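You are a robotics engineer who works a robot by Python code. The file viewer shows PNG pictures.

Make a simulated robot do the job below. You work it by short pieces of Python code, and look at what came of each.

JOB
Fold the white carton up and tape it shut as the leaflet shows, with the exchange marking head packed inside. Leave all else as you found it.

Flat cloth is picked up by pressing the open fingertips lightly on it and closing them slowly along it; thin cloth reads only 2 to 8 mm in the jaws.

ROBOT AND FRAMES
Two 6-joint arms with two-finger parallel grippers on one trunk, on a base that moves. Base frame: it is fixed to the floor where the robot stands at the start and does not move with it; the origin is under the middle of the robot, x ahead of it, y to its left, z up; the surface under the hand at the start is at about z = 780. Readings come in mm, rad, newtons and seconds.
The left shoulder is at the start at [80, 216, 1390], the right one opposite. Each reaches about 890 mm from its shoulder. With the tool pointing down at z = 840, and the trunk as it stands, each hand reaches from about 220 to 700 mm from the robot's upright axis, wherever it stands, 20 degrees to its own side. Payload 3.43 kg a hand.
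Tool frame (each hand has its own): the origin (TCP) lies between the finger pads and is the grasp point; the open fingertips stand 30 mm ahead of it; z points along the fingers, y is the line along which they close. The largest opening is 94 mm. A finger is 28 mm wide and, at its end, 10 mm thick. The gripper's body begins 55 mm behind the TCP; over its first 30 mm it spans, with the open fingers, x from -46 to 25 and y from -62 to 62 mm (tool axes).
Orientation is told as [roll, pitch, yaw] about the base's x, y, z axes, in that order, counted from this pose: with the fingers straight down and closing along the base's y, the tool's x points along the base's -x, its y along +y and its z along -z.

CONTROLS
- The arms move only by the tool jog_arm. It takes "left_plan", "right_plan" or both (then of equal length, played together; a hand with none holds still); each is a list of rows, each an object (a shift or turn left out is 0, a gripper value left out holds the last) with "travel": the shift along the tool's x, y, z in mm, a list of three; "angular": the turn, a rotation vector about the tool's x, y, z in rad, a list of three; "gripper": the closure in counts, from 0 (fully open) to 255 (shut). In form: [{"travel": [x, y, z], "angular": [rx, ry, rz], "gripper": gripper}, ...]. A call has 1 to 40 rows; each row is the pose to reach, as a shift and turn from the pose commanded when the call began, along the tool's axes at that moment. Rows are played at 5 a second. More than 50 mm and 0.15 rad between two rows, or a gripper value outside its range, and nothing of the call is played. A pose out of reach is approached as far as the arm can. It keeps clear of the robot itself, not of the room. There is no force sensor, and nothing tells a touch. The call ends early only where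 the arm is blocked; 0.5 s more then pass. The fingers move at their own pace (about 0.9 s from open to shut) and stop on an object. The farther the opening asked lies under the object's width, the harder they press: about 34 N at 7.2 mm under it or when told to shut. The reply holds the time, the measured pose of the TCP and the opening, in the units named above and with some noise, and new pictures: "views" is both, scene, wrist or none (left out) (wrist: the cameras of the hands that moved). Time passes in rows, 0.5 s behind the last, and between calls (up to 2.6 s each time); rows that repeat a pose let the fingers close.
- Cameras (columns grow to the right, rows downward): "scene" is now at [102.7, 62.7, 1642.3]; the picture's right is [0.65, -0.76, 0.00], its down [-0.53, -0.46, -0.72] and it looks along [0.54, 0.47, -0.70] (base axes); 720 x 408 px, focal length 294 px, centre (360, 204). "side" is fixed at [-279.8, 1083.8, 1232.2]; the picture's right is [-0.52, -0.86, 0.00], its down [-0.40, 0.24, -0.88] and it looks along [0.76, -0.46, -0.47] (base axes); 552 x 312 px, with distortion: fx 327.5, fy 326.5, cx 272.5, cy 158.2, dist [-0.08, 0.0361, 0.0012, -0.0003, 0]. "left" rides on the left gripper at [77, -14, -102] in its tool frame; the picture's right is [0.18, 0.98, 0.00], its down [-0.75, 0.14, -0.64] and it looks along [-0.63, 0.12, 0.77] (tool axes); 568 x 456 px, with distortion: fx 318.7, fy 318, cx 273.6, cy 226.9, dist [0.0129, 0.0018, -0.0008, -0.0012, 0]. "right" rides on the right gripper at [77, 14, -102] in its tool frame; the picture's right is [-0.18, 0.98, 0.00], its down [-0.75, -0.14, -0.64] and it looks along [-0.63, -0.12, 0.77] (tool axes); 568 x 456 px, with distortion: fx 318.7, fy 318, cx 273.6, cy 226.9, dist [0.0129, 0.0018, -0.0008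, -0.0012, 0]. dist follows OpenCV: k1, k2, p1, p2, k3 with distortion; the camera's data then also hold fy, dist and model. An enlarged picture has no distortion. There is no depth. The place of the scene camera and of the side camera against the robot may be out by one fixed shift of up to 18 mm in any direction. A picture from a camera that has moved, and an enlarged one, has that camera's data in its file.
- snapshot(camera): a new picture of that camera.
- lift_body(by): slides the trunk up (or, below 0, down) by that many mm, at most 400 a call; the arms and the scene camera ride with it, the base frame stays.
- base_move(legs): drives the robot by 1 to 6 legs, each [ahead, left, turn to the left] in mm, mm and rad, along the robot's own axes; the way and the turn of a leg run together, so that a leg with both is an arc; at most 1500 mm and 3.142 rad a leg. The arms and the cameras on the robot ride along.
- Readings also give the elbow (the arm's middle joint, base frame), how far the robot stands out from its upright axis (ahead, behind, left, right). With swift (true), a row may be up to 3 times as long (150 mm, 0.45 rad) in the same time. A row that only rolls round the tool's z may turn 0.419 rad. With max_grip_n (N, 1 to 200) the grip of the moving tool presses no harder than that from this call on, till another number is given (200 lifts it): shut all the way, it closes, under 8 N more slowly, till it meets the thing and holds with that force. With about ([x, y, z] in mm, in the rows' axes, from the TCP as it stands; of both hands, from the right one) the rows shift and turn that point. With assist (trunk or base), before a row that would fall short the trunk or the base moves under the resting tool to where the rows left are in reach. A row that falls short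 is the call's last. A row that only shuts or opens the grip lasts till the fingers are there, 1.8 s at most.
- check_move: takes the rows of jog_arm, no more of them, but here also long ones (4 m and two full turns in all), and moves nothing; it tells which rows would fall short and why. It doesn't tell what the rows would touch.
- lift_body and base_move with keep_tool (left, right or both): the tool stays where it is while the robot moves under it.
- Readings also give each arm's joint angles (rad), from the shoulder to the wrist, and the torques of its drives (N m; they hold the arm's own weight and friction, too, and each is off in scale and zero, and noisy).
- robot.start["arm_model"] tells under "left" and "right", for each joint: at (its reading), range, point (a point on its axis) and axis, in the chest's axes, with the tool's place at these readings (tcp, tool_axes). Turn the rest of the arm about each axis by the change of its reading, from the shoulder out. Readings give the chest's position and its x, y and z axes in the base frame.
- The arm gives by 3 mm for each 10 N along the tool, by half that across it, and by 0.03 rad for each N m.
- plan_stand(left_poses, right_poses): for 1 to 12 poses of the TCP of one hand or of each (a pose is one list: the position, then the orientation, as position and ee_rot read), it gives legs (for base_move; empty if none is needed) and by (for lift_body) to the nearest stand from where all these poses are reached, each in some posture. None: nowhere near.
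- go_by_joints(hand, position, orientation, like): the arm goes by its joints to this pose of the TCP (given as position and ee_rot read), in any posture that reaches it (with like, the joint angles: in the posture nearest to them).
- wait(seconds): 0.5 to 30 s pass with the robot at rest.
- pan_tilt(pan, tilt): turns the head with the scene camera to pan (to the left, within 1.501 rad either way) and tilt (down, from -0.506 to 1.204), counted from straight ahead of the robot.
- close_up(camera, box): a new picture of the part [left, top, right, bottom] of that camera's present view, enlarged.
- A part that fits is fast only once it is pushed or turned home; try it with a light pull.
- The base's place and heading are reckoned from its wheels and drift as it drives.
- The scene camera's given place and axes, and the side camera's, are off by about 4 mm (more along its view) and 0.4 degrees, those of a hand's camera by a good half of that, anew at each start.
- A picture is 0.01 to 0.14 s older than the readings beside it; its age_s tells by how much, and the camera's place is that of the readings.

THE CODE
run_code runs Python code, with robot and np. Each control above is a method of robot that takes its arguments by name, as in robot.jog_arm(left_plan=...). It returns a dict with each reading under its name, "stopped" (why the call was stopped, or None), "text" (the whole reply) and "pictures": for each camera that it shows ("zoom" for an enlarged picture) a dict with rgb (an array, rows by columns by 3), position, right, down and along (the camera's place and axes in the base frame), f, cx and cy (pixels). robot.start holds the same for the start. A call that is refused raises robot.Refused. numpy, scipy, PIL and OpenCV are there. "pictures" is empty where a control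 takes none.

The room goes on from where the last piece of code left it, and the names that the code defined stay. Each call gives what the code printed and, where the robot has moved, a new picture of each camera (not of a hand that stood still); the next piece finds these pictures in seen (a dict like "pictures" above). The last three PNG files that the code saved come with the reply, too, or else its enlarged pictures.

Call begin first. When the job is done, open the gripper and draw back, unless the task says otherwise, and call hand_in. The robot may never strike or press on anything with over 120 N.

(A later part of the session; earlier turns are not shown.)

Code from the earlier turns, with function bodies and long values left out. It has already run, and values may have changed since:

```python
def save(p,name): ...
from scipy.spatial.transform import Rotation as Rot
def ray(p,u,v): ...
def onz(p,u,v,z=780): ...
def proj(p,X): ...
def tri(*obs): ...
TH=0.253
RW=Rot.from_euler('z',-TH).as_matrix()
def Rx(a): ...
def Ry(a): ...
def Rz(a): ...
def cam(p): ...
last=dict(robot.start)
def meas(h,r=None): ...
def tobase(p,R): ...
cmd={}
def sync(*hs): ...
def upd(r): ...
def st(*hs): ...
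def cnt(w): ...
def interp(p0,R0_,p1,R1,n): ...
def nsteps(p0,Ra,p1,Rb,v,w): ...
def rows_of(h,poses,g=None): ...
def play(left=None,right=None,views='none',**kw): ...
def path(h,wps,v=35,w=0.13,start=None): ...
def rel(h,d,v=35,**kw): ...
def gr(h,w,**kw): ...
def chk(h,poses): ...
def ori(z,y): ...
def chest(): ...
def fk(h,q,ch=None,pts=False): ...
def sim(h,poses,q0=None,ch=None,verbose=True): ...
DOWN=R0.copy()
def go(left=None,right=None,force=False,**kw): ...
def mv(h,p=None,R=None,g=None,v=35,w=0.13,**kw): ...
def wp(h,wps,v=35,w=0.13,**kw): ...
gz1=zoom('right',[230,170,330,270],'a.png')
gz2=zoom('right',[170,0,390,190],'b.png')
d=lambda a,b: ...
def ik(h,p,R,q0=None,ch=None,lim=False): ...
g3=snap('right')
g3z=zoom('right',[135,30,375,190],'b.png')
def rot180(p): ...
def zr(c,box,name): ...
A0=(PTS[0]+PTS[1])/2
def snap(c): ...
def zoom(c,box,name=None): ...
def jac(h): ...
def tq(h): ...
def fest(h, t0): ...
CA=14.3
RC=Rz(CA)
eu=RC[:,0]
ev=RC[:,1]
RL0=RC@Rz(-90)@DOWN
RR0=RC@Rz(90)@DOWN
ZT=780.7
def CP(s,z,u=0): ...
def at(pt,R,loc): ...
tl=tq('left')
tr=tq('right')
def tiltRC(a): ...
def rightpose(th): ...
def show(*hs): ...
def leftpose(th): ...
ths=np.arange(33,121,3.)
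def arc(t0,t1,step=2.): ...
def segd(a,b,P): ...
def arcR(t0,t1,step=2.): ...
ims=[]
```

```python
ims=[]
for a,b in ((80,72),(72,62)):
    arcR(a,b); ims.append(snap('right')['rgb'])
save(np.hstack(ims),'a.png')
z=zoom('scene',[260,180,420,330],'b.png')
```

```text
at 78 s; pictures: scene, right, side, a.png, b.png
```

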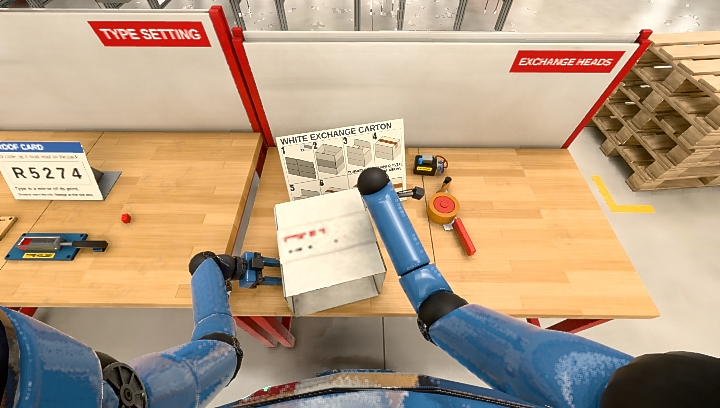

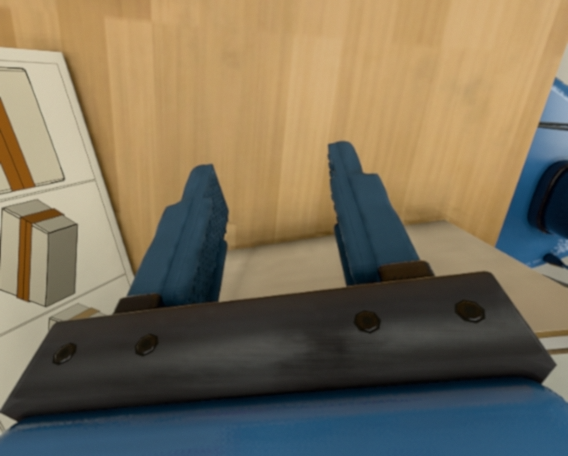

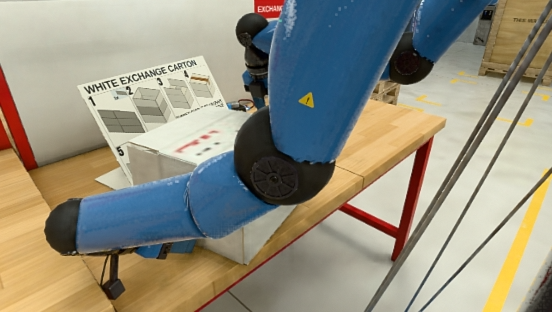

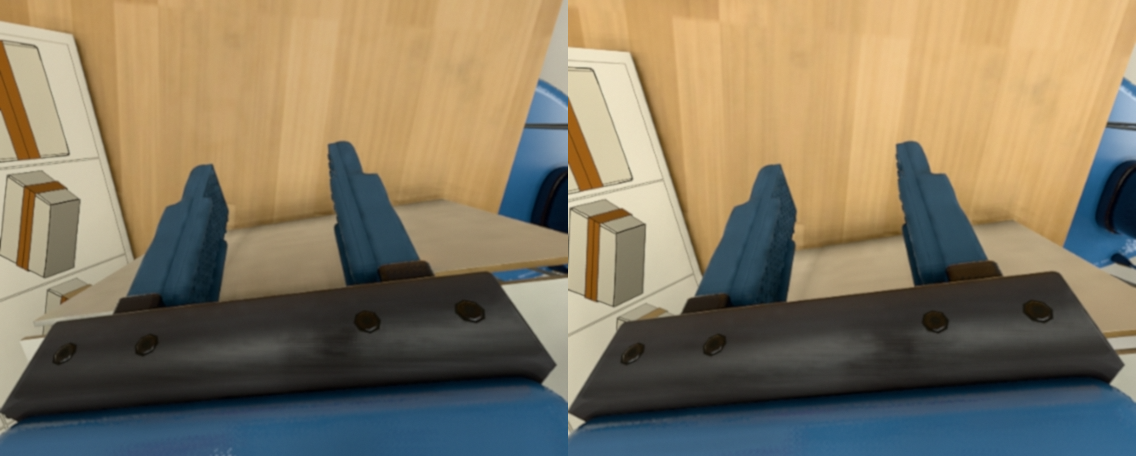

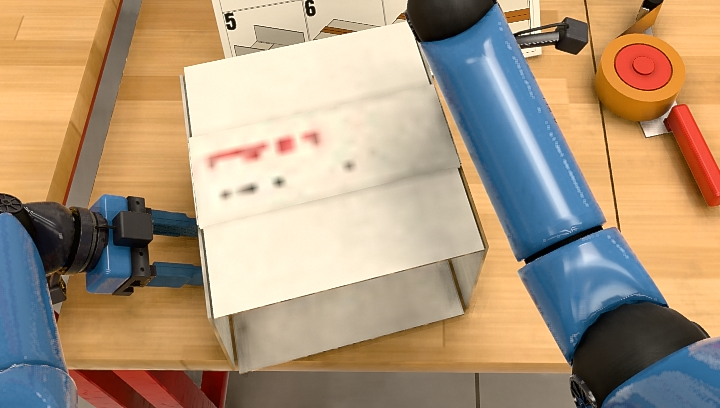

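```python
def toC(p): d=np.array(p)-A0; return np.array([d@eu,-d@ev,p[2]])
for uv,zz in (((214,318),961),((484,249),961),((240,373),784),((464,314),784),((185,67),961)): print(toC(onz(z,*uv,zz)))
arcR(62,82,3); arcR(82,112); arcR(112,120); show('left','right'); print(RC.T@fest('left',tl))
upd(robot.wait(seconds=2))
arcR(120,84); arcR(84,70,3)
z=zoom('scene',[260,180,420,330],'b.png')
```

```text
[-139.6   11.2  961. ]
[-139.5  266.8  961. ]
[-139.3    3.3  784. ]
[-140.2  256.   784. ]
[148.1  12.4 961. ]
l e [2.2 0.6 0.6] r e [ 3.2 -1.2 -1.1] [ 1.3 -2.1  1.1]
LARGE ERR right [ 2.   1.3 24.8] 2.18, 0.33]
right_elbow: [115.4, 562.8, 1131.7]
right joints allow a turn about the tool's z of: [4.363, -1.396]
trunk travel left (down, up): [-774.0, 66.0]
robot x, y, heading: [-157.9, 627.7, 0.237]
stands out: [589.0, 404.0, 486.0, 352.0]
chest position: [-162.8, 626.2, 1442.1]
chest axes: [[0.971, 0.2392, 0.0056], [-0.2392, 0.971, 0.0001], [-0.0054, -0.0014, 1.0]]
head pan, tilt: [0.0, 0.948]
at 92 s; pictures: scene, right, left, side, b.png
```

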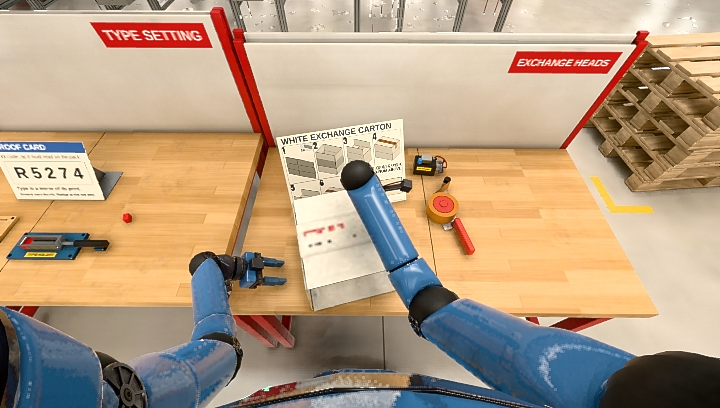

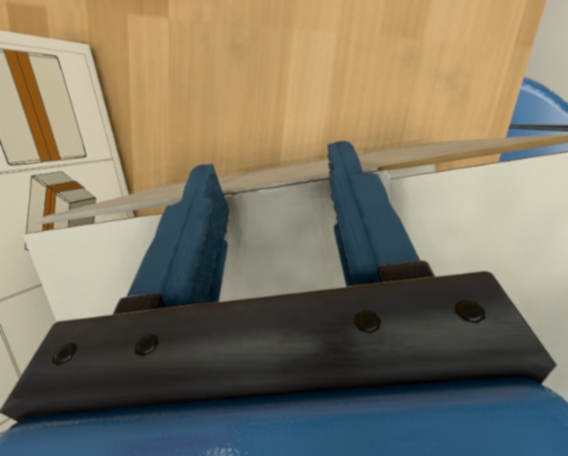

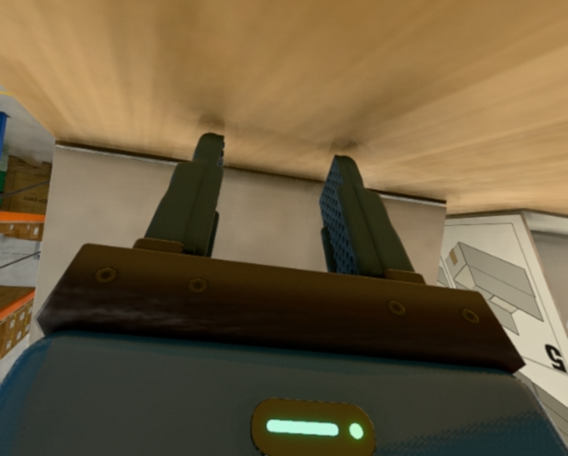

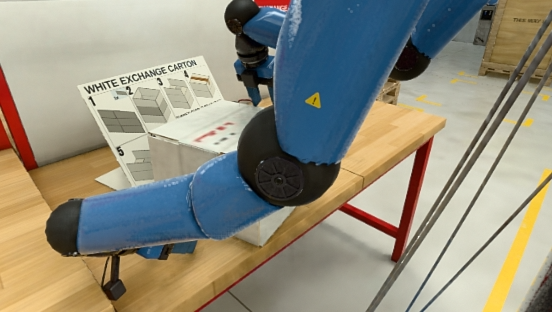

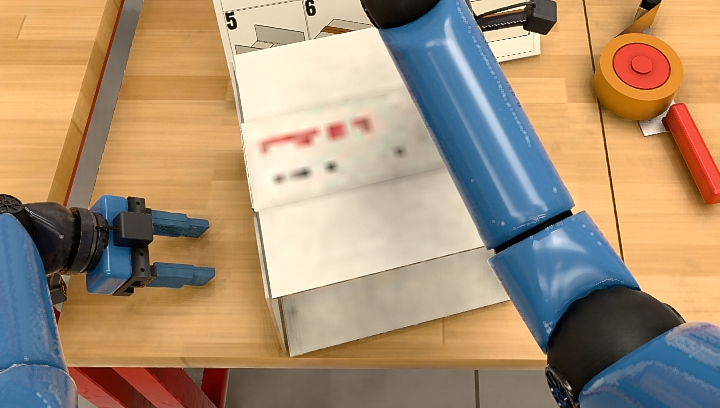

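```python
print('force',RC.T@fest('right',tr))
rel('right',[0,0,45],v=12); st('right')
mv('right',cmd['right'][0]-ev*170,RR0)
mv('left',CP(-70,900),tiltRC(-20)@RL0)
st()
z=zoom('scene',[260,180,440,330],'b.png')
```

```text
force [  7.5   2.3 -52.8]
right p [ 548.6  573.8 1019.2] err [ 1.9  0.9 -0.6] aerr [-0.1  0.1  0.1] w 49.6 z [0.1, -0.4, -0.91] y [-0.97, -0.25, 0.0] q [-0.48, 0.44, 0.0, 1.5, -0.46, -1.99, -1.53]
left p [451.1 951.7 902.4] err [0.9 0.1 2.4] aerr [0.2 0.  0.4] w 50.0 z [0.09, -0.33, -0.94] y [0.97, 0.25, 0.0] q [0.44, 0.06, 0.0, 1.66, 0.35, -1.77, -1.68]
right p [ 590.7  407.4 1021.3] err [ 2.  -0.8  1.5] aerr [0.2 0.1 0.2] w 49.6 z [-0.0, 0.0, -1.0] y [-0.97, -0.25, 0.0] q [0.04, 0.48, 0.0, 1.48, 0.0, -1.97, -1.87]
at 96 s; pictures: scene, right, left, side, b.png
```

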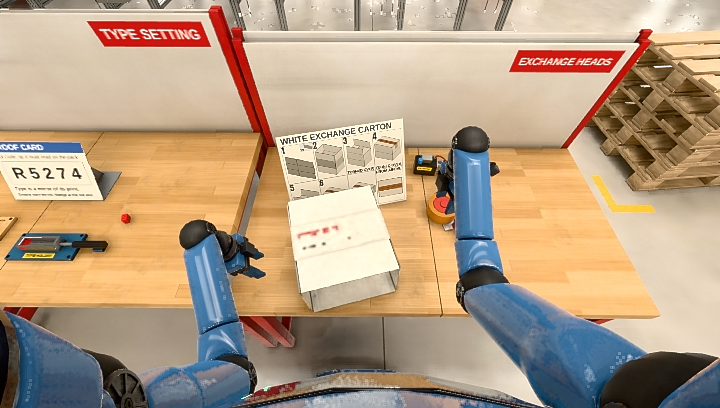

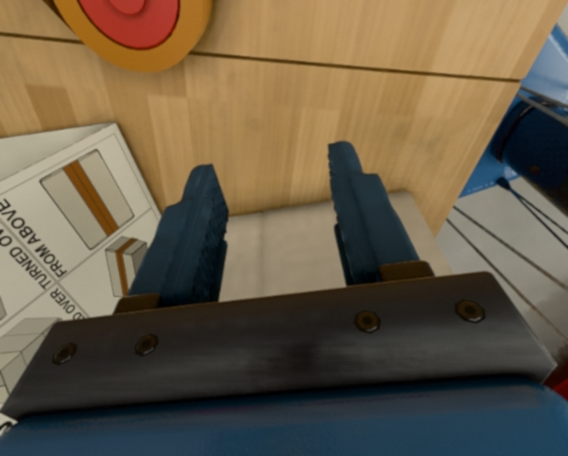

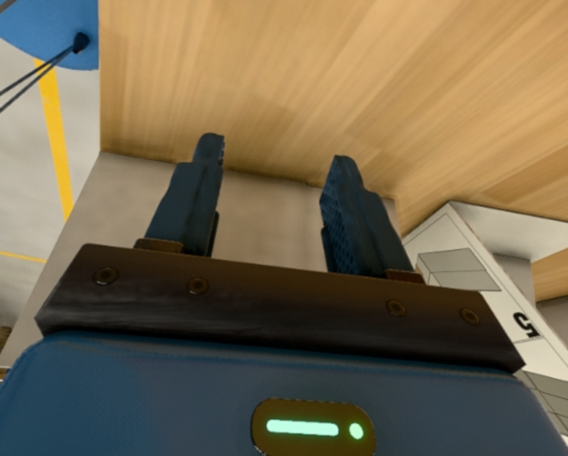

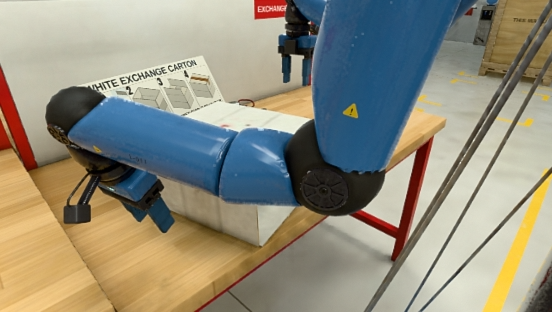

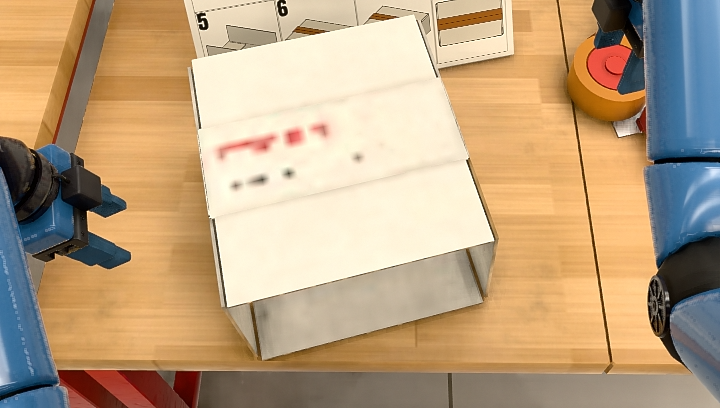

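```python
for uv,zz in (((226,307),962),((494,241),962),((262,359),784),((482,302),784),((192,60),962),((415,15),962)): print(toC(onz(z,*uv,zz)),onz(z,*uv,zz))
print('hub tri',tri((gz2,327,312),(g3,451,140)))
print('roller tri',tri((gz1,276,356),(g3,516,236)))
print('handle root tri',tri((gz2,150,140),(g3z,488,300)))
for zz in (831,):
    print('roller',onz(gz1,276,356,zz),np.linalg.norm(onz(gz1,221,356,zz)-onz(gz1,331,356,zz)))
    print('blade',onz(gz1,369,286,zz),onz(gz1,311,272,zz))
    print('roll',onz(gz2,150,297,zz),onz(gz2,504,275,zz),onz(gz2,327,113,zz))
for uv in ((30,135),(33,205),(499,272),(476,329)): print(onz(g3z,*uv,820))
for uv in ((478,106),(436,212)): print('plate',onz(g3z,*uv,784))
hz=zoom('scene',[410,150,480,260],'a.png')
```

```text
[-139.2   47.7  962. ] [344.4 803.2 962. ]
[-141.6  304.1  962. ] [405.4 554.1 962. ]
[-138.5   57.8  784. ] [347.6 793.6 784. ]
[-140.5  310.3  784. ] [408.1 548.4 784. ]
[147.1  51.  962. ] [622.6 870.7 962. ]
[145.1 308.2 962. ] [684.3 621.  962. ]
hub tri (array([703.5, 354.9, 838.1]), [1.3, 1.3])
roller tri (array([834. , 317.6, 823.1]), [2.7, 2.7])
handle root tri (array([651.1, 312.3, 817.6]), [2.4, 2.4])
roller [825.4 316.4 831. ] 24.699264021114047
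blade [808.7 339.8 831. ] [802.4 328.2 831. ]
roll [690.6 299.8 831. ] [704.6 409.  831. ] [650.3 361.7 831. ]
[519.4 293.2 820. ]
[524.9 275.8 820. ]
[648.5 323.8 820. ]
[653.6 305.8 820. ]
plate [626.1 352.3 784. ]
plate [633.1 320.5 784. ]
at 96 s; pictures: a.png
```

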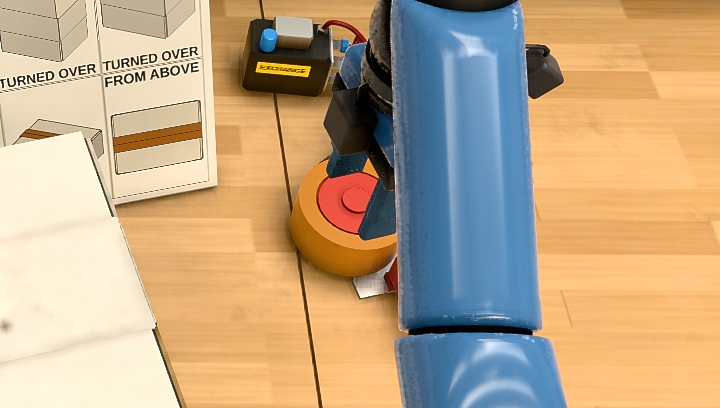

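```python
def chest_at(u,v,z,hd): return np.array([u,v,z],float),Rz(hd)
QL=np.array([0,0.2,0,1.5,0,-1.2,0.]); QR=QL.copy()
def PT(p,yaw=0): return Rz(yaw)@Ry(-(90-p))@DOWN   # tool pitched p below horizontal
for zt in (1150,1200,1250,1300):
  for d in (620,680):
    b=CP(180,0,-135)-eu*d; ch=chest_at(b[0],b[1],zt,CA)
    ps=[(CP(48,905,u),PT(0,CA)) for u in (-220,-170,-120)]
    m,qs=sim('left',ps,QL,ch,False); print(zt,d,round(m,2),np.round(qs[0],2).tolist(),np.round(qs[-1],2).tolist(),fk('left',qs[-1],ch,True)[2][2])
for d in (560,620,680):
    ch=chest_at(0,0,1500,0)
    m,qs=sim('left',[(np.array([d,131,1040]),DOWN)],QL,ch,False); print(d,round(m,2),np.round(qs[0],2).tolist())
```

```text
1150 620 0.31 [-0.32, -0.19, 0.0, 2.26, -0.61, -0.58, 0.53] [-0.23, 0.07, 0.0, 1.98, -0.48, -0.53, 0.42] [-134.3  752.3  791.2]
1150 680 0.47 [-0.26, -0.04, 0.0, 2.1, -0.52, -0.56, 0.45] [-0.2, 0.22, 0.0, 1.79, -0.45, -0.48, 0.41] [-138.8  742.2  804.6]
1200 620 0.44 [-0.32, -0.24, 0.0, 2.13, -0.81, -0.45, 0.76] [-0.23, 0.03, 0.0, 1.87, -0.64, -0.4, 0.6] [-148.4  752.1  839. ]
1200 680 0.58 [-0.26, -0.08, 0.0, 1.98, -0.69, -0.42, 0.64] [-0.2, 0.19, 0.0, 1.67, -0.63, -0.35, 0.6] [-150.3  741.6  851. ]
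1250 620 0.58 [-0.32, -0.25, 0.0, 1.99, -1.12, -0.36, 1.09] [-0.23, 0.01, 0.0, 1.73, -0.96, -0.29, 0.94] [-154.8  752.   888.3]
1250 680 0.72 [-0.26, -0.1, 0.0, 1.84, -1.0, -0.31, 0.97] [-0.2, 0.17, 0.0, 1.53, -1.0, -0.24, 0.98] [-154.8  741.4  899.7]
1300 620 0.74 [-0.32, -0.25, 0.0, 1.83, -1.55, -0.32, 1.55] [-0.23, 0.01, 0.0, 1.57, -1.52, -0.23, 1.52] [-153.4  752.1  938.4]
1300 680 0.88 [-0.26, -0.09, 0.0, 1.68, -1.5, -0.26, 1.5] [-0.2, 0.18, 0.0, 1.36, -1.71, -0.2, 1.71] [-151.6  741.6  950.6]
560 0.12 [-0.17, 0.4, 0.0, 1.49, 0.0, -1.89, 0.17]
620 0.23 [-0.16, 0.58, 0.0, 1.2, 0.0, -1.78, 0.16]
680 0.42 [-0.14, 0.81, 0.0, 0.77, 0.0, -1.59, 0.14]
at 96 s; pictures: none, as the robot has not moved
```

```python
def base():
    x,y,h=last['robot x, y, heading']; p=RW@np.array([x,y,0]); return p,np.degrees(h-TH)
def base_legs(wps):
    p,h=base(); legs=[]
    for u,v,hd in wps:
        d=Rz(-h)@(np.array([u,v,0])-p)
        if np.linalg.norm(d)>2: legs.append([float(d[0]),float(d[1]),0.])
        if abs(hd-h)>0.3: legs.append([0.,0.,float(np.radians(hd-h))])
        p=np.array([u,v,0.]); h=hd
    return legs
def base_to(*wps,**kw):
    r=upd(robot.base_move(legs=base_legs(wps),**kw)); sync(); print('base',base()); return r
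def trunk_to(z,**kw):
    r=upd(robot.lift_body(by=float(z-chest()[0][2]),**kw)); sync(); return r
b=CP(180,0,-135)-eu*640
base_to((-239,648,base()[1]),(b[0],b[1],CA)); st()
pl=path('left',[(CP(48,930,-260),PT(45,CA))]); pr=path('right',[(CP(400,1000,-240),PT(75,CA+45)),(CP(311,930,-260),PT(45,CA))])
sim('left',pl); sim('right',pr); print(chk('left',pl),chk('right',pr))
```

```text
base (array([-234.9,  516.2,    0. ]), np.float64(14.32394487827058))
left p [114.7 928.6 902.3] err [0. 0. 0.] aerr [0. 0. 0.] w 50.0 z [0.17, -0.3, -0.94] y [0.87, 0.49, -0.0] q [0.44, 0.06, 0.0, 1.66, 0.35, -1.78, -1.68]
right p [ 388.1  438.2 1022. ] err [0. 0. 0.] aerr [0. 0. 0.] w 49.6 z [-0.0, -0.0, -1.0] y [-0.87, -0.49, 0.0] q [0.04, 0.48, 0.0, 1.48, 0.0, -1.97, -1.87]
left sim: n 11 margin 0.30 at (0, 5) err 0.000 jump 0.27 elbow zmin 1078 q_end [-0.29, -0.16, 0.0, 1.83, -0.26, -0.93, 0.36]
right sim: n 17 margin 0.04 at (0, 5) err 0.000 jump 0.23 elbow zmin 1079 q_end [-0.28, -0.16, 0.0, 1.83, -0.25, -0.92, 0.35]
every row is in reach every row is in reach
at 100 s; pictures: scene, right, left, side
```

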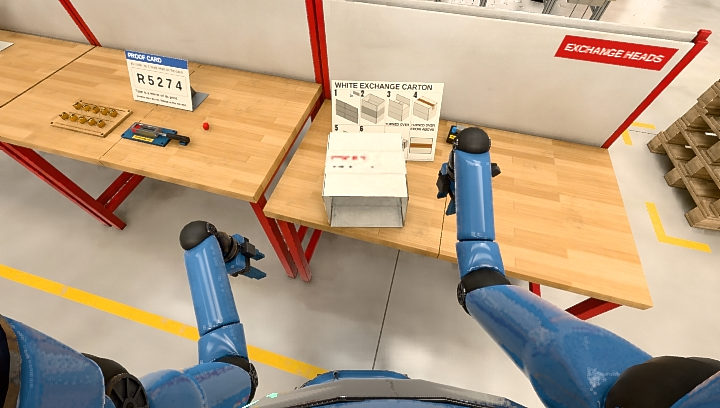

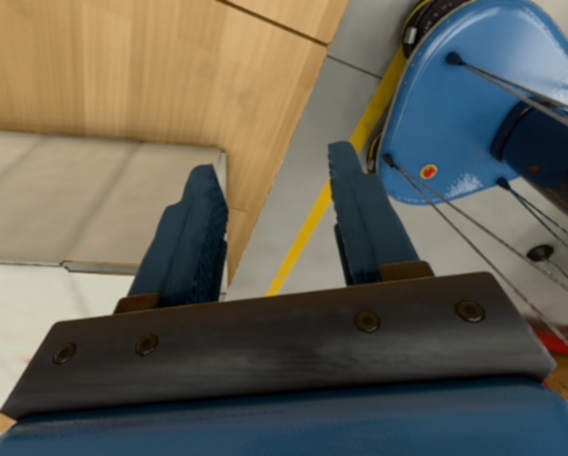

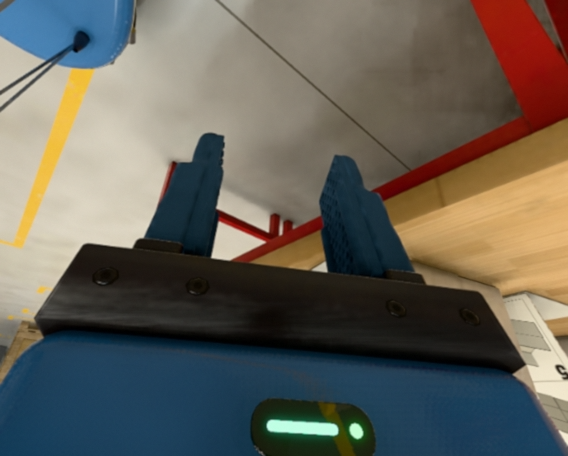

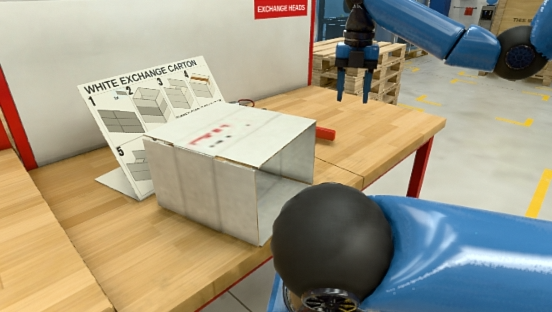

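```python
go(left=pl,right=pr)
wl=snap('left'); wr=snap('right'); save(np.hstack([rot180(wl),rot180(wr)]),'a.png')
trunk_to(1340,keep_tool='both')
go(left=path('left',[(CP(48,915,-230),PT(20,CA))]),right=path('right',[(CP(311,915,-230),PT(20,CA))]))
trunk_to(1200,keep_tool='both')
go(left=path('left',[(CP(48,905,-215),PT(0,CA))]),right=path('right',[(CP(311,905,-215),PT(0,CA))])); st()
```

```text
left p [271.3 784.4 904. ] err [ 0.2  0.2 -1. ] aerr [-0.1 -0.2  0. ] w 50.0 z [0.97, 0.25, 0.0] y [-0.25, 0.97, -0.0] q [-0.3, -0.18, 0.0, 2.08, -0.77, -0.44, 0.72]
right p [338.1 529.8 902.3] err [ 2.1  0.6 -2.7] aerr [-0.3  0.1  0.1] w 49.6 z [0.97, 0.25, -0.0] y [-0.25, 0.97, -0.0] q [-0.3, -0.18, 0.0, 2.08, -0.75, -0.44, 0.7]
at 111 s; pictures: scene, right, left, side, a.png
```

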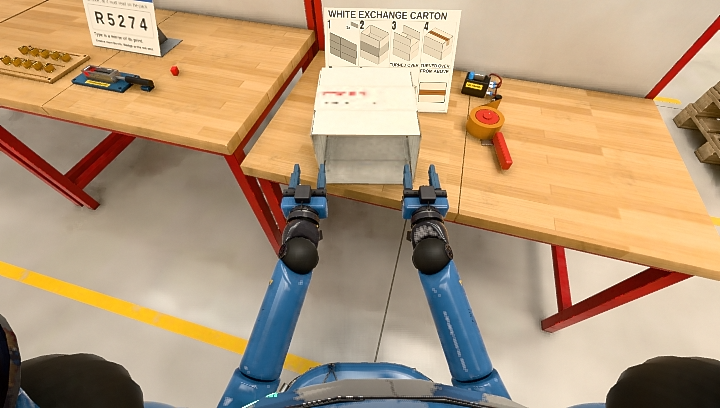

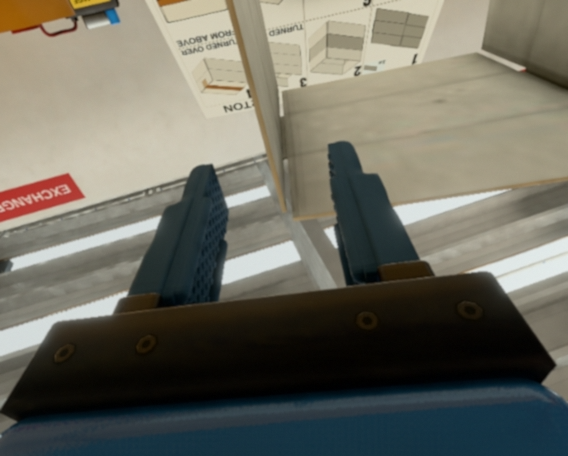

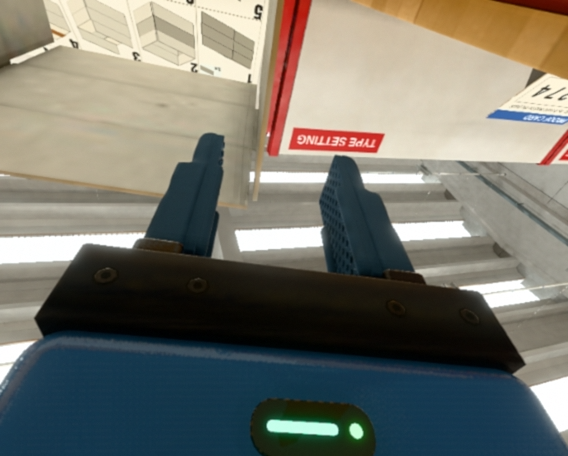

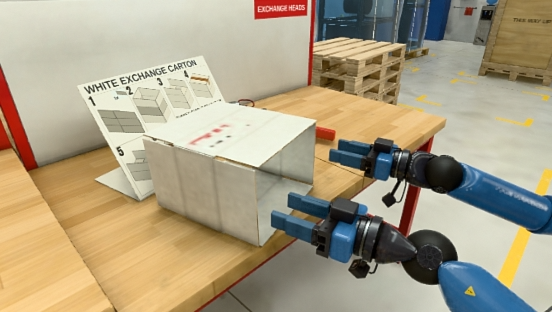

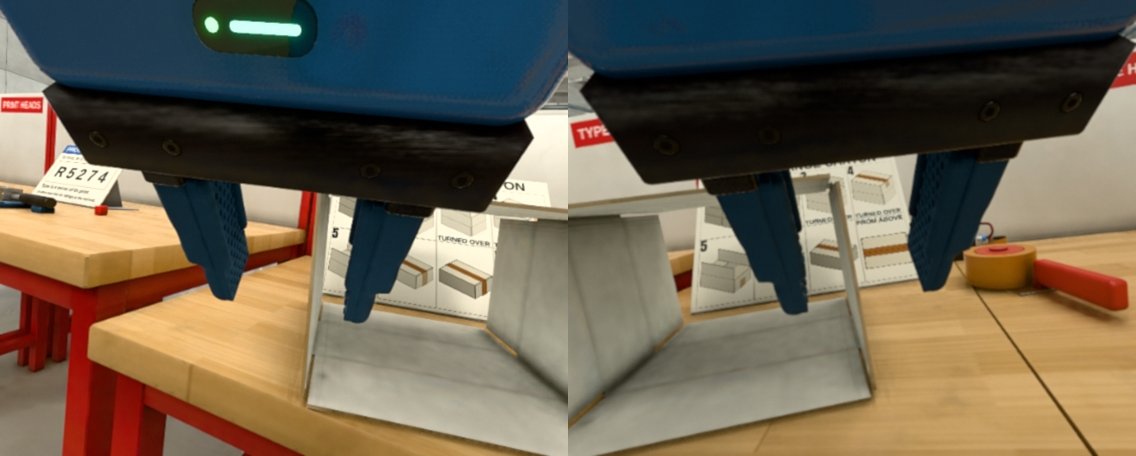

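```python
def onplane(p,u,v,P0,n):
    o,d=ray(p,u,v); return o+d*((np.array(P0)-o)@n)/(d@n)
for uv in ((254,199),(264,100),(274,2)): print('L',toC(onplane(seen['left'],*uv,CP(0,0,-135),eu)))
for uv in ((283,212),(256,100),(231,2)): print('R',toC(onplane(seen['right'],*uv,CP(0,0,-135),eu)))
print(toC(onz(seen['left'],254,199,958)),toC(onz(seen['right'],283,212,958)))
```

```text
L [-135.    51.7  954.3]
L [-135.    56.1  887.4]
L [-135.    58.8  843.2]
R [-135.   315.6  963.2]
R [-135.   317.7  883.4]
R [-135.   319.4  838.1]
[-129.7   51.4  958. ] [-142.   314.9  958. ]
at 111 s; pictures: none, as the robot has not moved
```

```python
RP=PT(0,CA)
go(left=path('left',[(CP(55,905,-190),RP),(CP(55,905,-120),RP)],v=15),right=path('right',[(CP(317,906,-190),RP),(CP(317,906,-120),RP)],v=15))
tl=tq('left'); tr=tq('right')
go(left=[cmd['left']+(cnt(14),)],right=[cmd['right']+(cnt(14),)])
go(left=[cmd['left']+(255,)],right=[cmd['right']+(255,)],max_grip_n=20); st()
print(RC.T@fest('left',tl),RC.T@fest('right',tr))
```

```text
left p [364.6 802.5 903.8] err [-0.2  1.7 -1.2] aerr [-0.3 -0.2 -0.1] w 7.3 z [0.97, 0.24, 0.0] y [-0.24, 0.97, -0.01] q [-0.24, 0.08, 0.0, 1.81, -0.67, -0.4, 0.64]
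right p [429.9 548.7 905.1] err [ 0.4  1.7 -0.9] aerr [-0.4  0.1 -0.1] w 7.3 z [0.97, 0.25, -0.0] y [-0.25, 0.97, -0.01] q [-0.22, 0.08, 0.0, 1.82, -0.59, -0.39, 0.55]
[ 1.4 -0.6 -1.3] [-0.6  0.4  0.9]
at 116 s; pictures: scene, right, left, side
```

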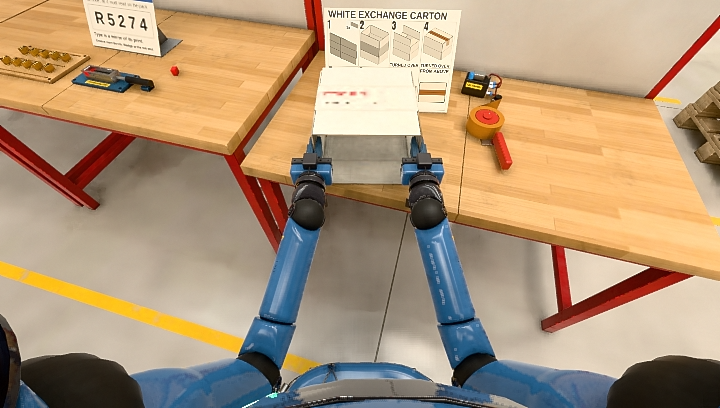

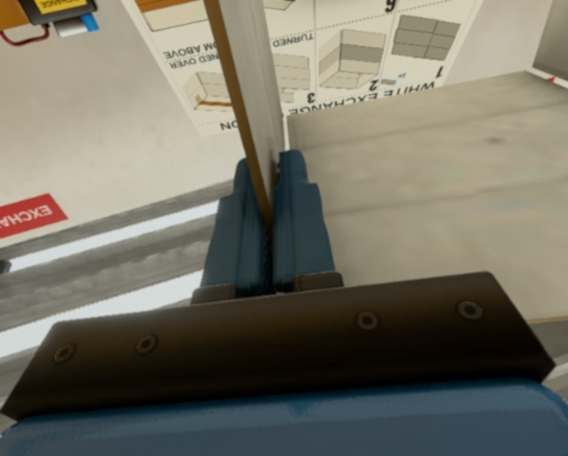

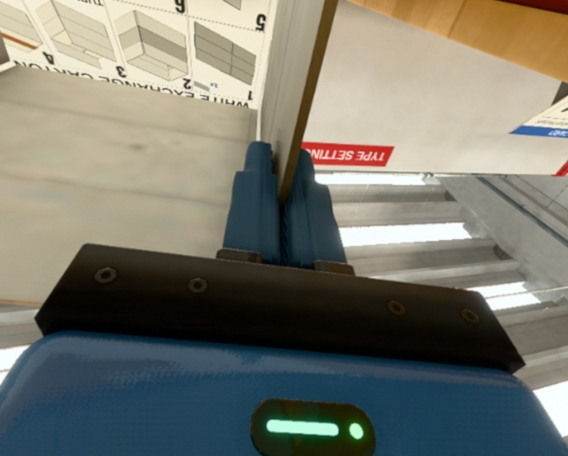

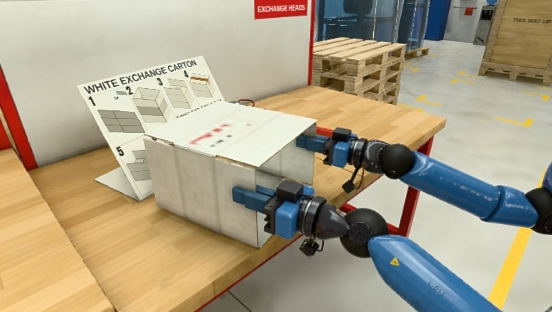

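```python
upd(robot.wait(seconds=1.5)); st()
print(RC.T@fest('left',tl),RC.T@fest('right',tr))
def both(d,v=20,**kw):
    return go(left=path('left',[(cmd['left'][0]+np.array(d,float),None)],v=v),right=path('right',[(cmd['right'][0]+np.array(d,float),None)],v=v),**kw)
if last['left_width']<5.5 and last['right_width']<5.5:
    both([0,0,30],v=8); st(); print(RC.T@fest('left',tl),RC.T@fest('right',tr))
```

```text
left p [364.5 802.6 903.8] err [-0.3  1.8 -1.2] aerr [-0.3 -0.2  0.1] w 7.3 z [0.97, 0.25, 0.0] y [-0.25, 0.97, -0.01] q [-0.24, 0.08, 0.0, 1.81, -0.67, -0.4, 0.64]
right p [429.9 549.  904.9] err [ 0.4  2.  -1.1] aerr [-0.4  0.1 -0. ] w 7.3 z [0.97, 0.25, -0.0] y [-0.25, 0.97, -0.01] q [-0.22, 0.08, 0.0, 1.82, -0.6, -0.39, 0.56]
[ 2.2 -0.9 -1.7] [-0.9  1.2  1.1]
at 117 s; pictures: scene, right, side
```

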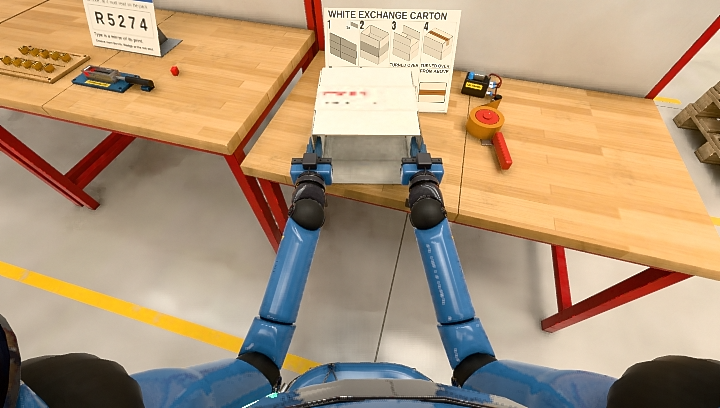

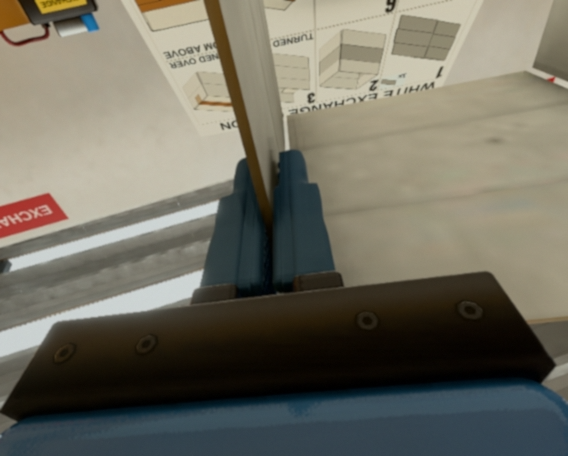

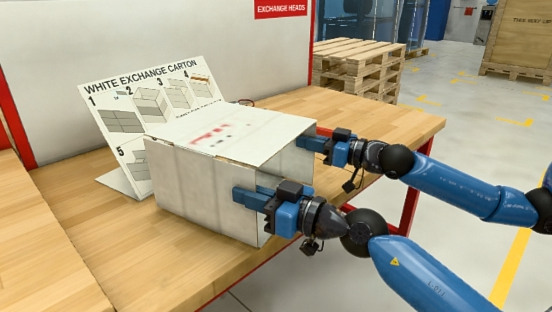

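```python
both([0,0,25],v=6); st(); print(RC.T@fest('left',tl),RC.T@fest('right',tr))
z=zoom('left',[220,110,340,260],'a.png')
```

```text
left p [365.  802.3 930.9] err [0.2 1.5 0.9] aerr [-0.2 -0.2  0.3] w 7.3 z [0.97, 0.25, 0.0] y [-0.25, 0.97, -0.0] q [-0.24, 0.1, 0.0, 1.87, -0.58, -0.46, 0.53]
right p [430.5 547.8 930.2] err [ 1.   0.8 -0.8] aerr [-0.3  0.1  0.3] w 7.3 z [0.97, 0.25, -0.0] y [-0.25, 0.97, -0.0] q [-0.21, 0.09, 0.0, 1.88, -0.48, -0.45, 0.43]
[ 2.8 -0.4  0.1] [-0.4  0.1  0.5]
at 118 s; pictures: scene, right, left, side, a.png
```

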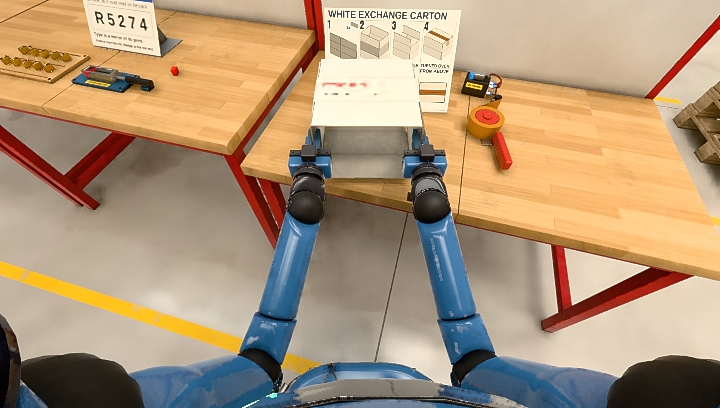

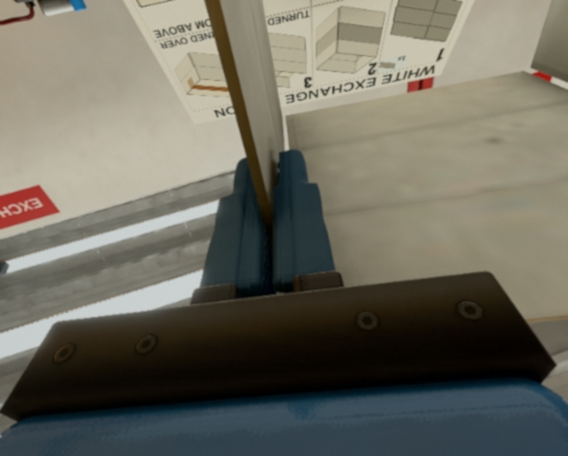

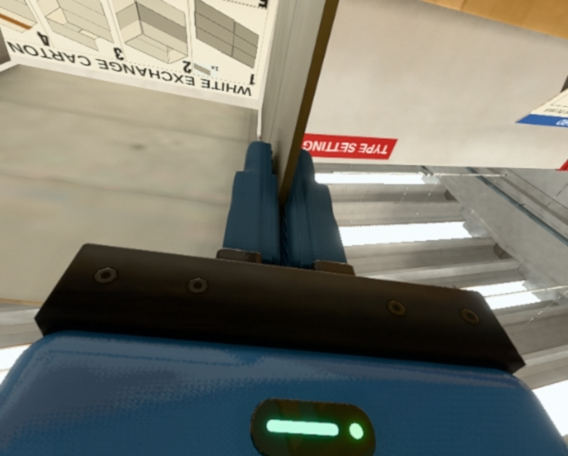

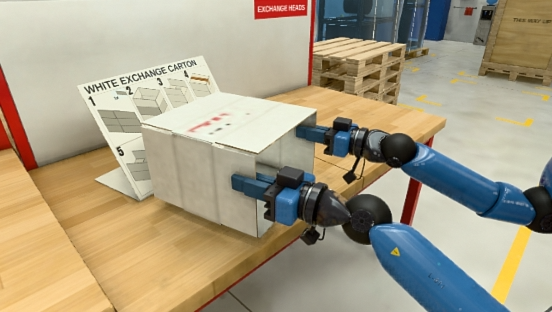

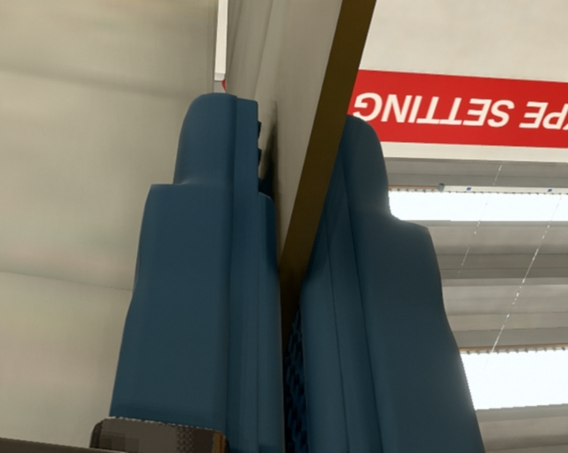

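```python
trunk_to(1370)
b,h=base()
base_to((b[0],b[1],0),(b[0],80,0)); st()
print(chest())
```

```text
base (array([-234.3,   84. ,    0. ]), np.float64(-0.34377467707849424))
left p [ 420.7  211.8 1101.3] err [0. 0. 0.] aerr [0. 0. 0.] w 7.3 z [1.0, 0.0, 0.0] y [-0.0, 1.0, -0.0] q [-0.24, 0.1, 0.0, 1.87, -0.57, -0.46, 0.53]
right p [ 420.3  -51.5 1101.5] err [0. 0. 0.] aerr [0. 0. 0.] w 7.3 z [1.0, 0.0, -0.0] y [-0.0, 1.0, -0.0] q [-0.21, 0.09, 0.0, 1.88, -0.48, -0.45, 0.43]
(array([-231.8,   85.1, 1368.3]), array([[ 1.,  0.,  0.],
       [-0.,  1., -0.],
       [-0.,  0.,  1.]]))
at 125 s; pictures: scene, right, left, side
```

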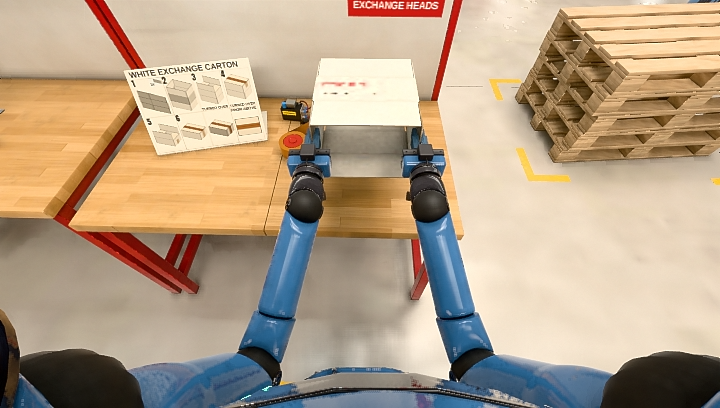

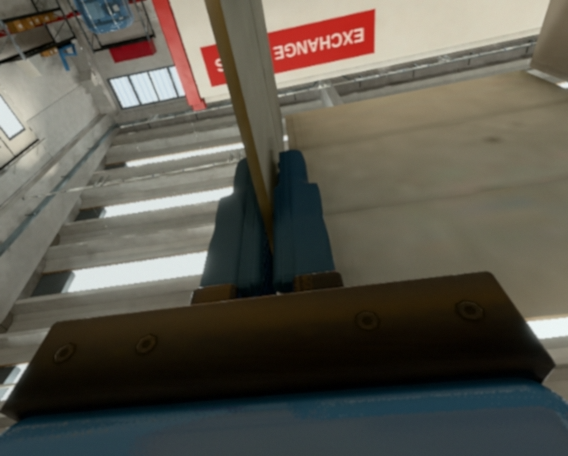

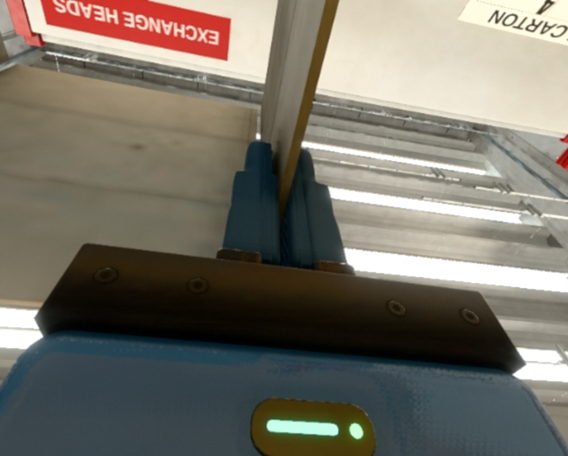

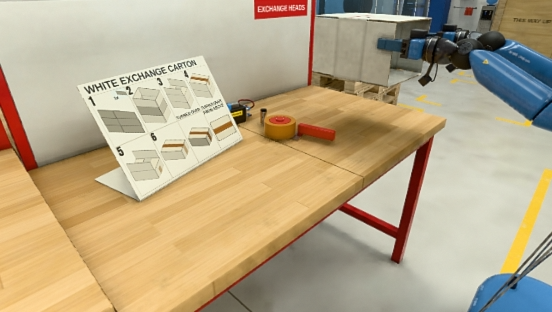

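```python
trunk_to(1500)
def rigid(center,Rd,shift,n):
    rv=Rot.from_matrix(Rd).as_rotvec(); out={}
    for h in('left','right'):
        p,R=cmd[h]; out[h]=[]
        for i in range(1,n+1):
            Q=Rot.from_rotvec(rv*i/n).as_matrix(); out[h].append((center+Q@(p-center)+np.array(shift,float)*i/n,Q@R))
    return out
c=(cmd['left'][0]+cmd['right'][0])/2
Rd=Rot.from_rotvec(np.array([0.006,1,0])*np.radians(90)).as_matrix()
o=rigid(c,Rd,[-25,0,1085-c[2]],24)
sim('left',o['left']); sim('right',o['right'])
print(min(ps[0][2]+min((ps[1]@np.array([x,0,268]))[2] for x in (124,-60)) for ps in o['left']), o['left'][-1][1][:,2])
go(**o); st()
```

```text
left sim: n 24 margin 0.13 at (23, 5) err 0.000 jump 0.08 elbow zmin 1143 q_end [-0.16, 0.63, 0.0, 1.25, -0.01, -1.88, 0.16]
right sim: n 24 margin 0.12 at (23, 5) err 0.000 jump 0.08 elbow zmin 1143 q_end [-0.14, 0.62, 0.0, 1.26, 0.01, -1.88, 0.14]
816.4844288354014 [ 0.  0. -1.]
left p [ 399.1  211.3 1084.7] err [ 1.1 -3.4 -1.4] aerr [ 0.1 -0.1  0.2] w 7.3 z [0.0, 0.01, -1.0] y [-0.0, 1.0, 0.01] q [-0.16, 0.63, 0.0, 1.25, -0.01, -1.88, 0.17]
right p [ 393.6  -51.  1085.1] err [-2.  -1.1  1.2] aerr [0.1 0.1 0.1] w 7.3 z [-0.0, 0.01, -1.0] y [0.0, 1.0, 0.01] q [-0.14, 0.61, 0.0, 1.28, 0.02, -1.89, 0.14]
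at 133 s; pictures: scene, right, left, side
```

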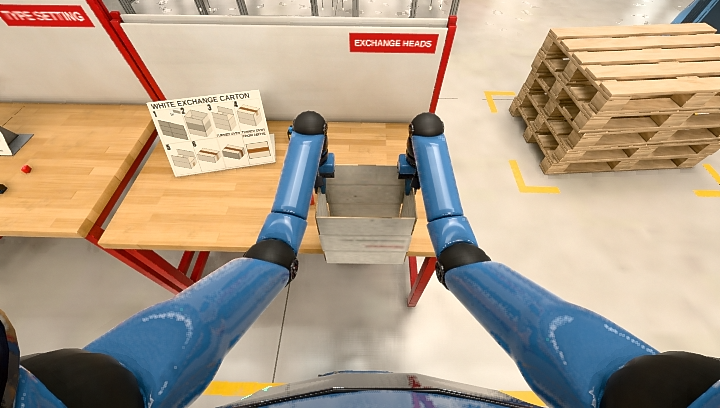

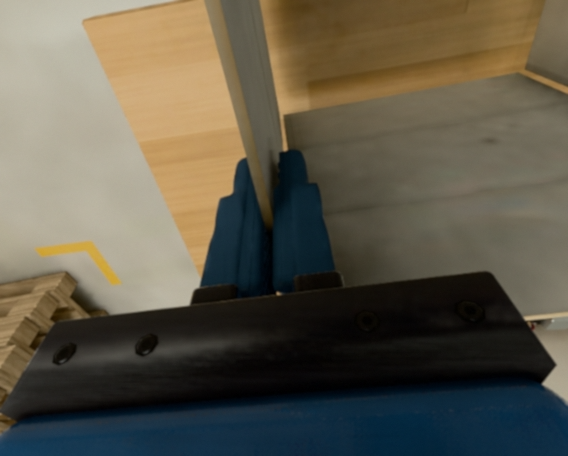

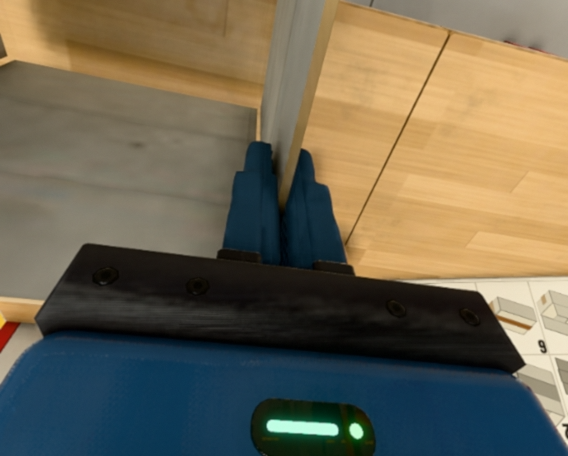

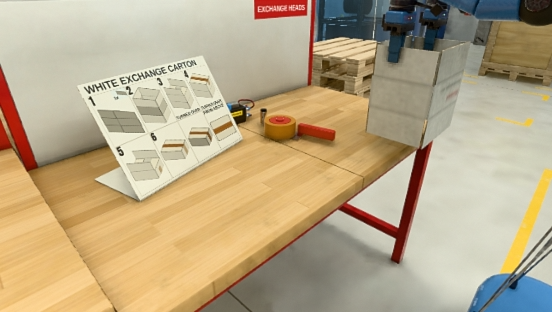

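```python
b,h=base()
base_to((-94,b[1],h)); st()
both([0,0,1058-cmd['left'][0][2]],v=10); tl=tq('left'); tr=tq('right')
for i in range(12):
    both([0,0,-1.5]); fl,fr=fest('left',tl),fest('right',tr)
    print(meas('left')[0][2],meas('right')[0][2],fl,fr)
    if fl[2]+fr[2]<-4.5: break
```

```text
base (array([-96.2,  88.9,   0. ]), np.float64(-0.05729577951308237))
left p [ 538.4  212.5 1084.7] err [0. 0. 0.] aerr [0. 0. 0.] w 7.3 z [-0.0, 0.01, -1.0] y [-0.0, 1.0, 0.01] q [-0.16, 0.63, 0.0, 1.25, -0.01, -1.88, 0.17]
right p [ 535.1  -50.6 1083.6] err [0. 0. 0.] aerr [0. 0. 0.] w 7.3 z [-0.01, 0.02, -1.0] y [-0.0, 1.0, 0.02] q [-0.14, 0.61, 0.0, 1.28, 0.02, -1.89, 0.14]
1058.2 1056.1 [-1.3  0.3  0.8] [ 0.2 -0.7 -0.8]
1056.8 1055.6 [ 0.  -0.8 -0.5] [-0.5  1.1 -0.1]
1054.6 1054.8 [0.1 0.3 0.3] [ 0.9  0.4 -0.3]
1053.9 1051.6 [-1.8  0.5  1. ] [-0.2 -0.3  0. ]
1051.0 1049.4 [-1.   0.2  0.6] [ 0.3 -0.3 -0.9]
1050.8 1048.7 [-0.8  0.1  0.2] [ 1.  -0.4 -0.5]
1048.0 1047.9 [-1.5  0.2  1.5] [-0.2 -0.3  0.5]
1047.4 1045.4 [-1.6  0.3 -0.2] [-0.3 -0.2 -0.3]
1047.3 1044.0 [-0.9  0.  -2.4] [-1.1  1.8 -0.7]
1046.2 1043.8 [-0.5  0.2 -3.8] [ 1.2  3.  -2.9]
at 142 s; pictures: scene, right, left, side
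```

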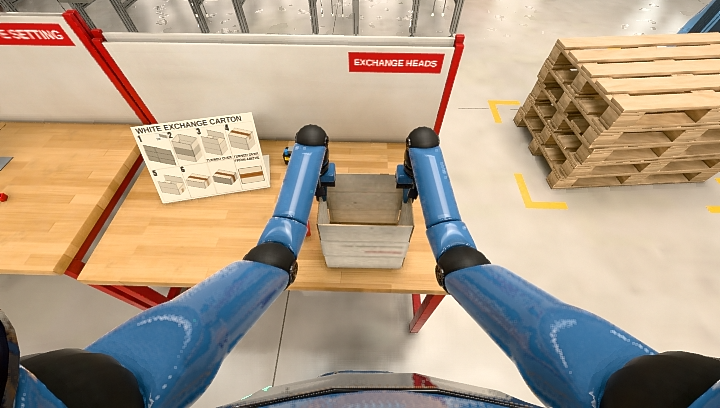

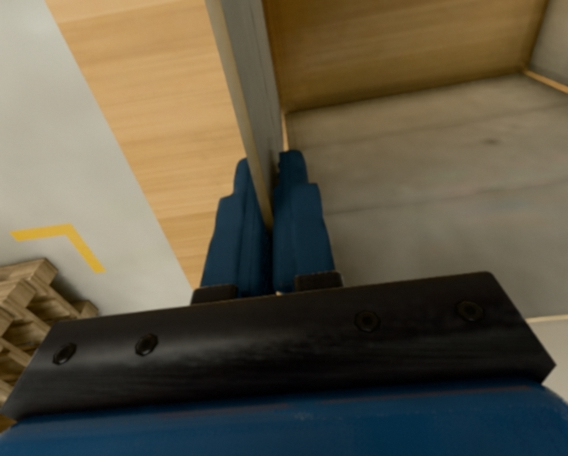

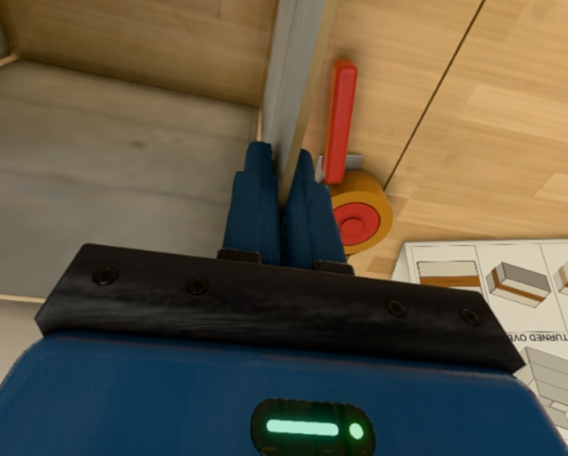

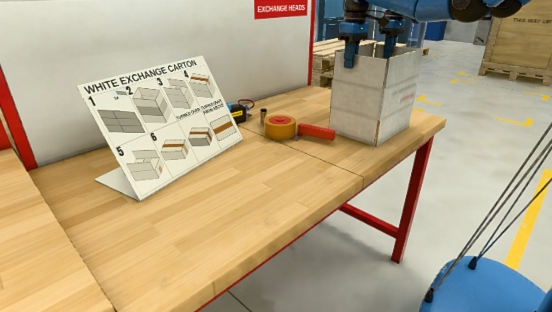

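```python
both([0,0,1.5])
go(left=[cmd['left']+(cnt(50),)],right=[cmd['right']+(cnt(50),)],max_grip_n=200)
both([0,0,62],v=20)
def tilt(axis,a): return Rot.from_rotvec(np.array(axis,float)*np.radians(a)).as_matrix()
RLs=tilt([1,0,0],-30)@Rz(-90)@DOWN; RRs=tilt([1,0,0],30)@Rz(90)@DOWN
print(RLs[:,2],RRs[:,2])
pl=path('left',[([530,280,1105],DOWN),([502,285,1075],RLs)]); pr=path('right',[([530,-120,1105],DOWN),([502,-125,1075],RRs)])
sim('left',pl); sim('right',pr)
go(left=pl,right=pr); st()
z=zoom('scene',[290,160,440,280],'a.png'); zs=zoom('side',[300,30,450,155],'b.png')
```

```text
[ 0.  -0.5 -0.9] [ 0.   0.5 -0.9]
left sim: n 15 margin 0.04 at (1, 5) err 0.000 jump 0.13 elbow zmin 1195 q_end [0.17, 0.5, 0.0, 1.35, 0.55, -1.89, -1.57]
right sim: n 15 margin 0.05 at (1, 5) err 0.000 jump 0.13 elbow zmin 1197 q_end [0.19, 0.51, 0.0, 1.33, 0.55, -1.9, -1.59]
left p [ 501.6  283.8 1076.5] err [-0.4 -1.2  1.5] aerr [-0.1  0.  -0.2] w 49.9 z [-0.0, -0.5, -0.87] y [1.0, -0.0, -0.0] q [0.16, 0.5, 0.0, 1.35, 0.55, -1.9, -1.57]
right p [ 500.2 -125.4 1076.1] err [-1.8 -0.4  1.1] aerr [-0.1 -0.3  0.1] w 50.2 z [0.0, 0.5, -0.87] y [-1.0, -0.0, -0.01] q [0.19, 0.5, 0.0, 1.35, 0.55, -1.91, -1.59]
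at 149 s; pictures: scene, right, left, side, a.png, b.png
```

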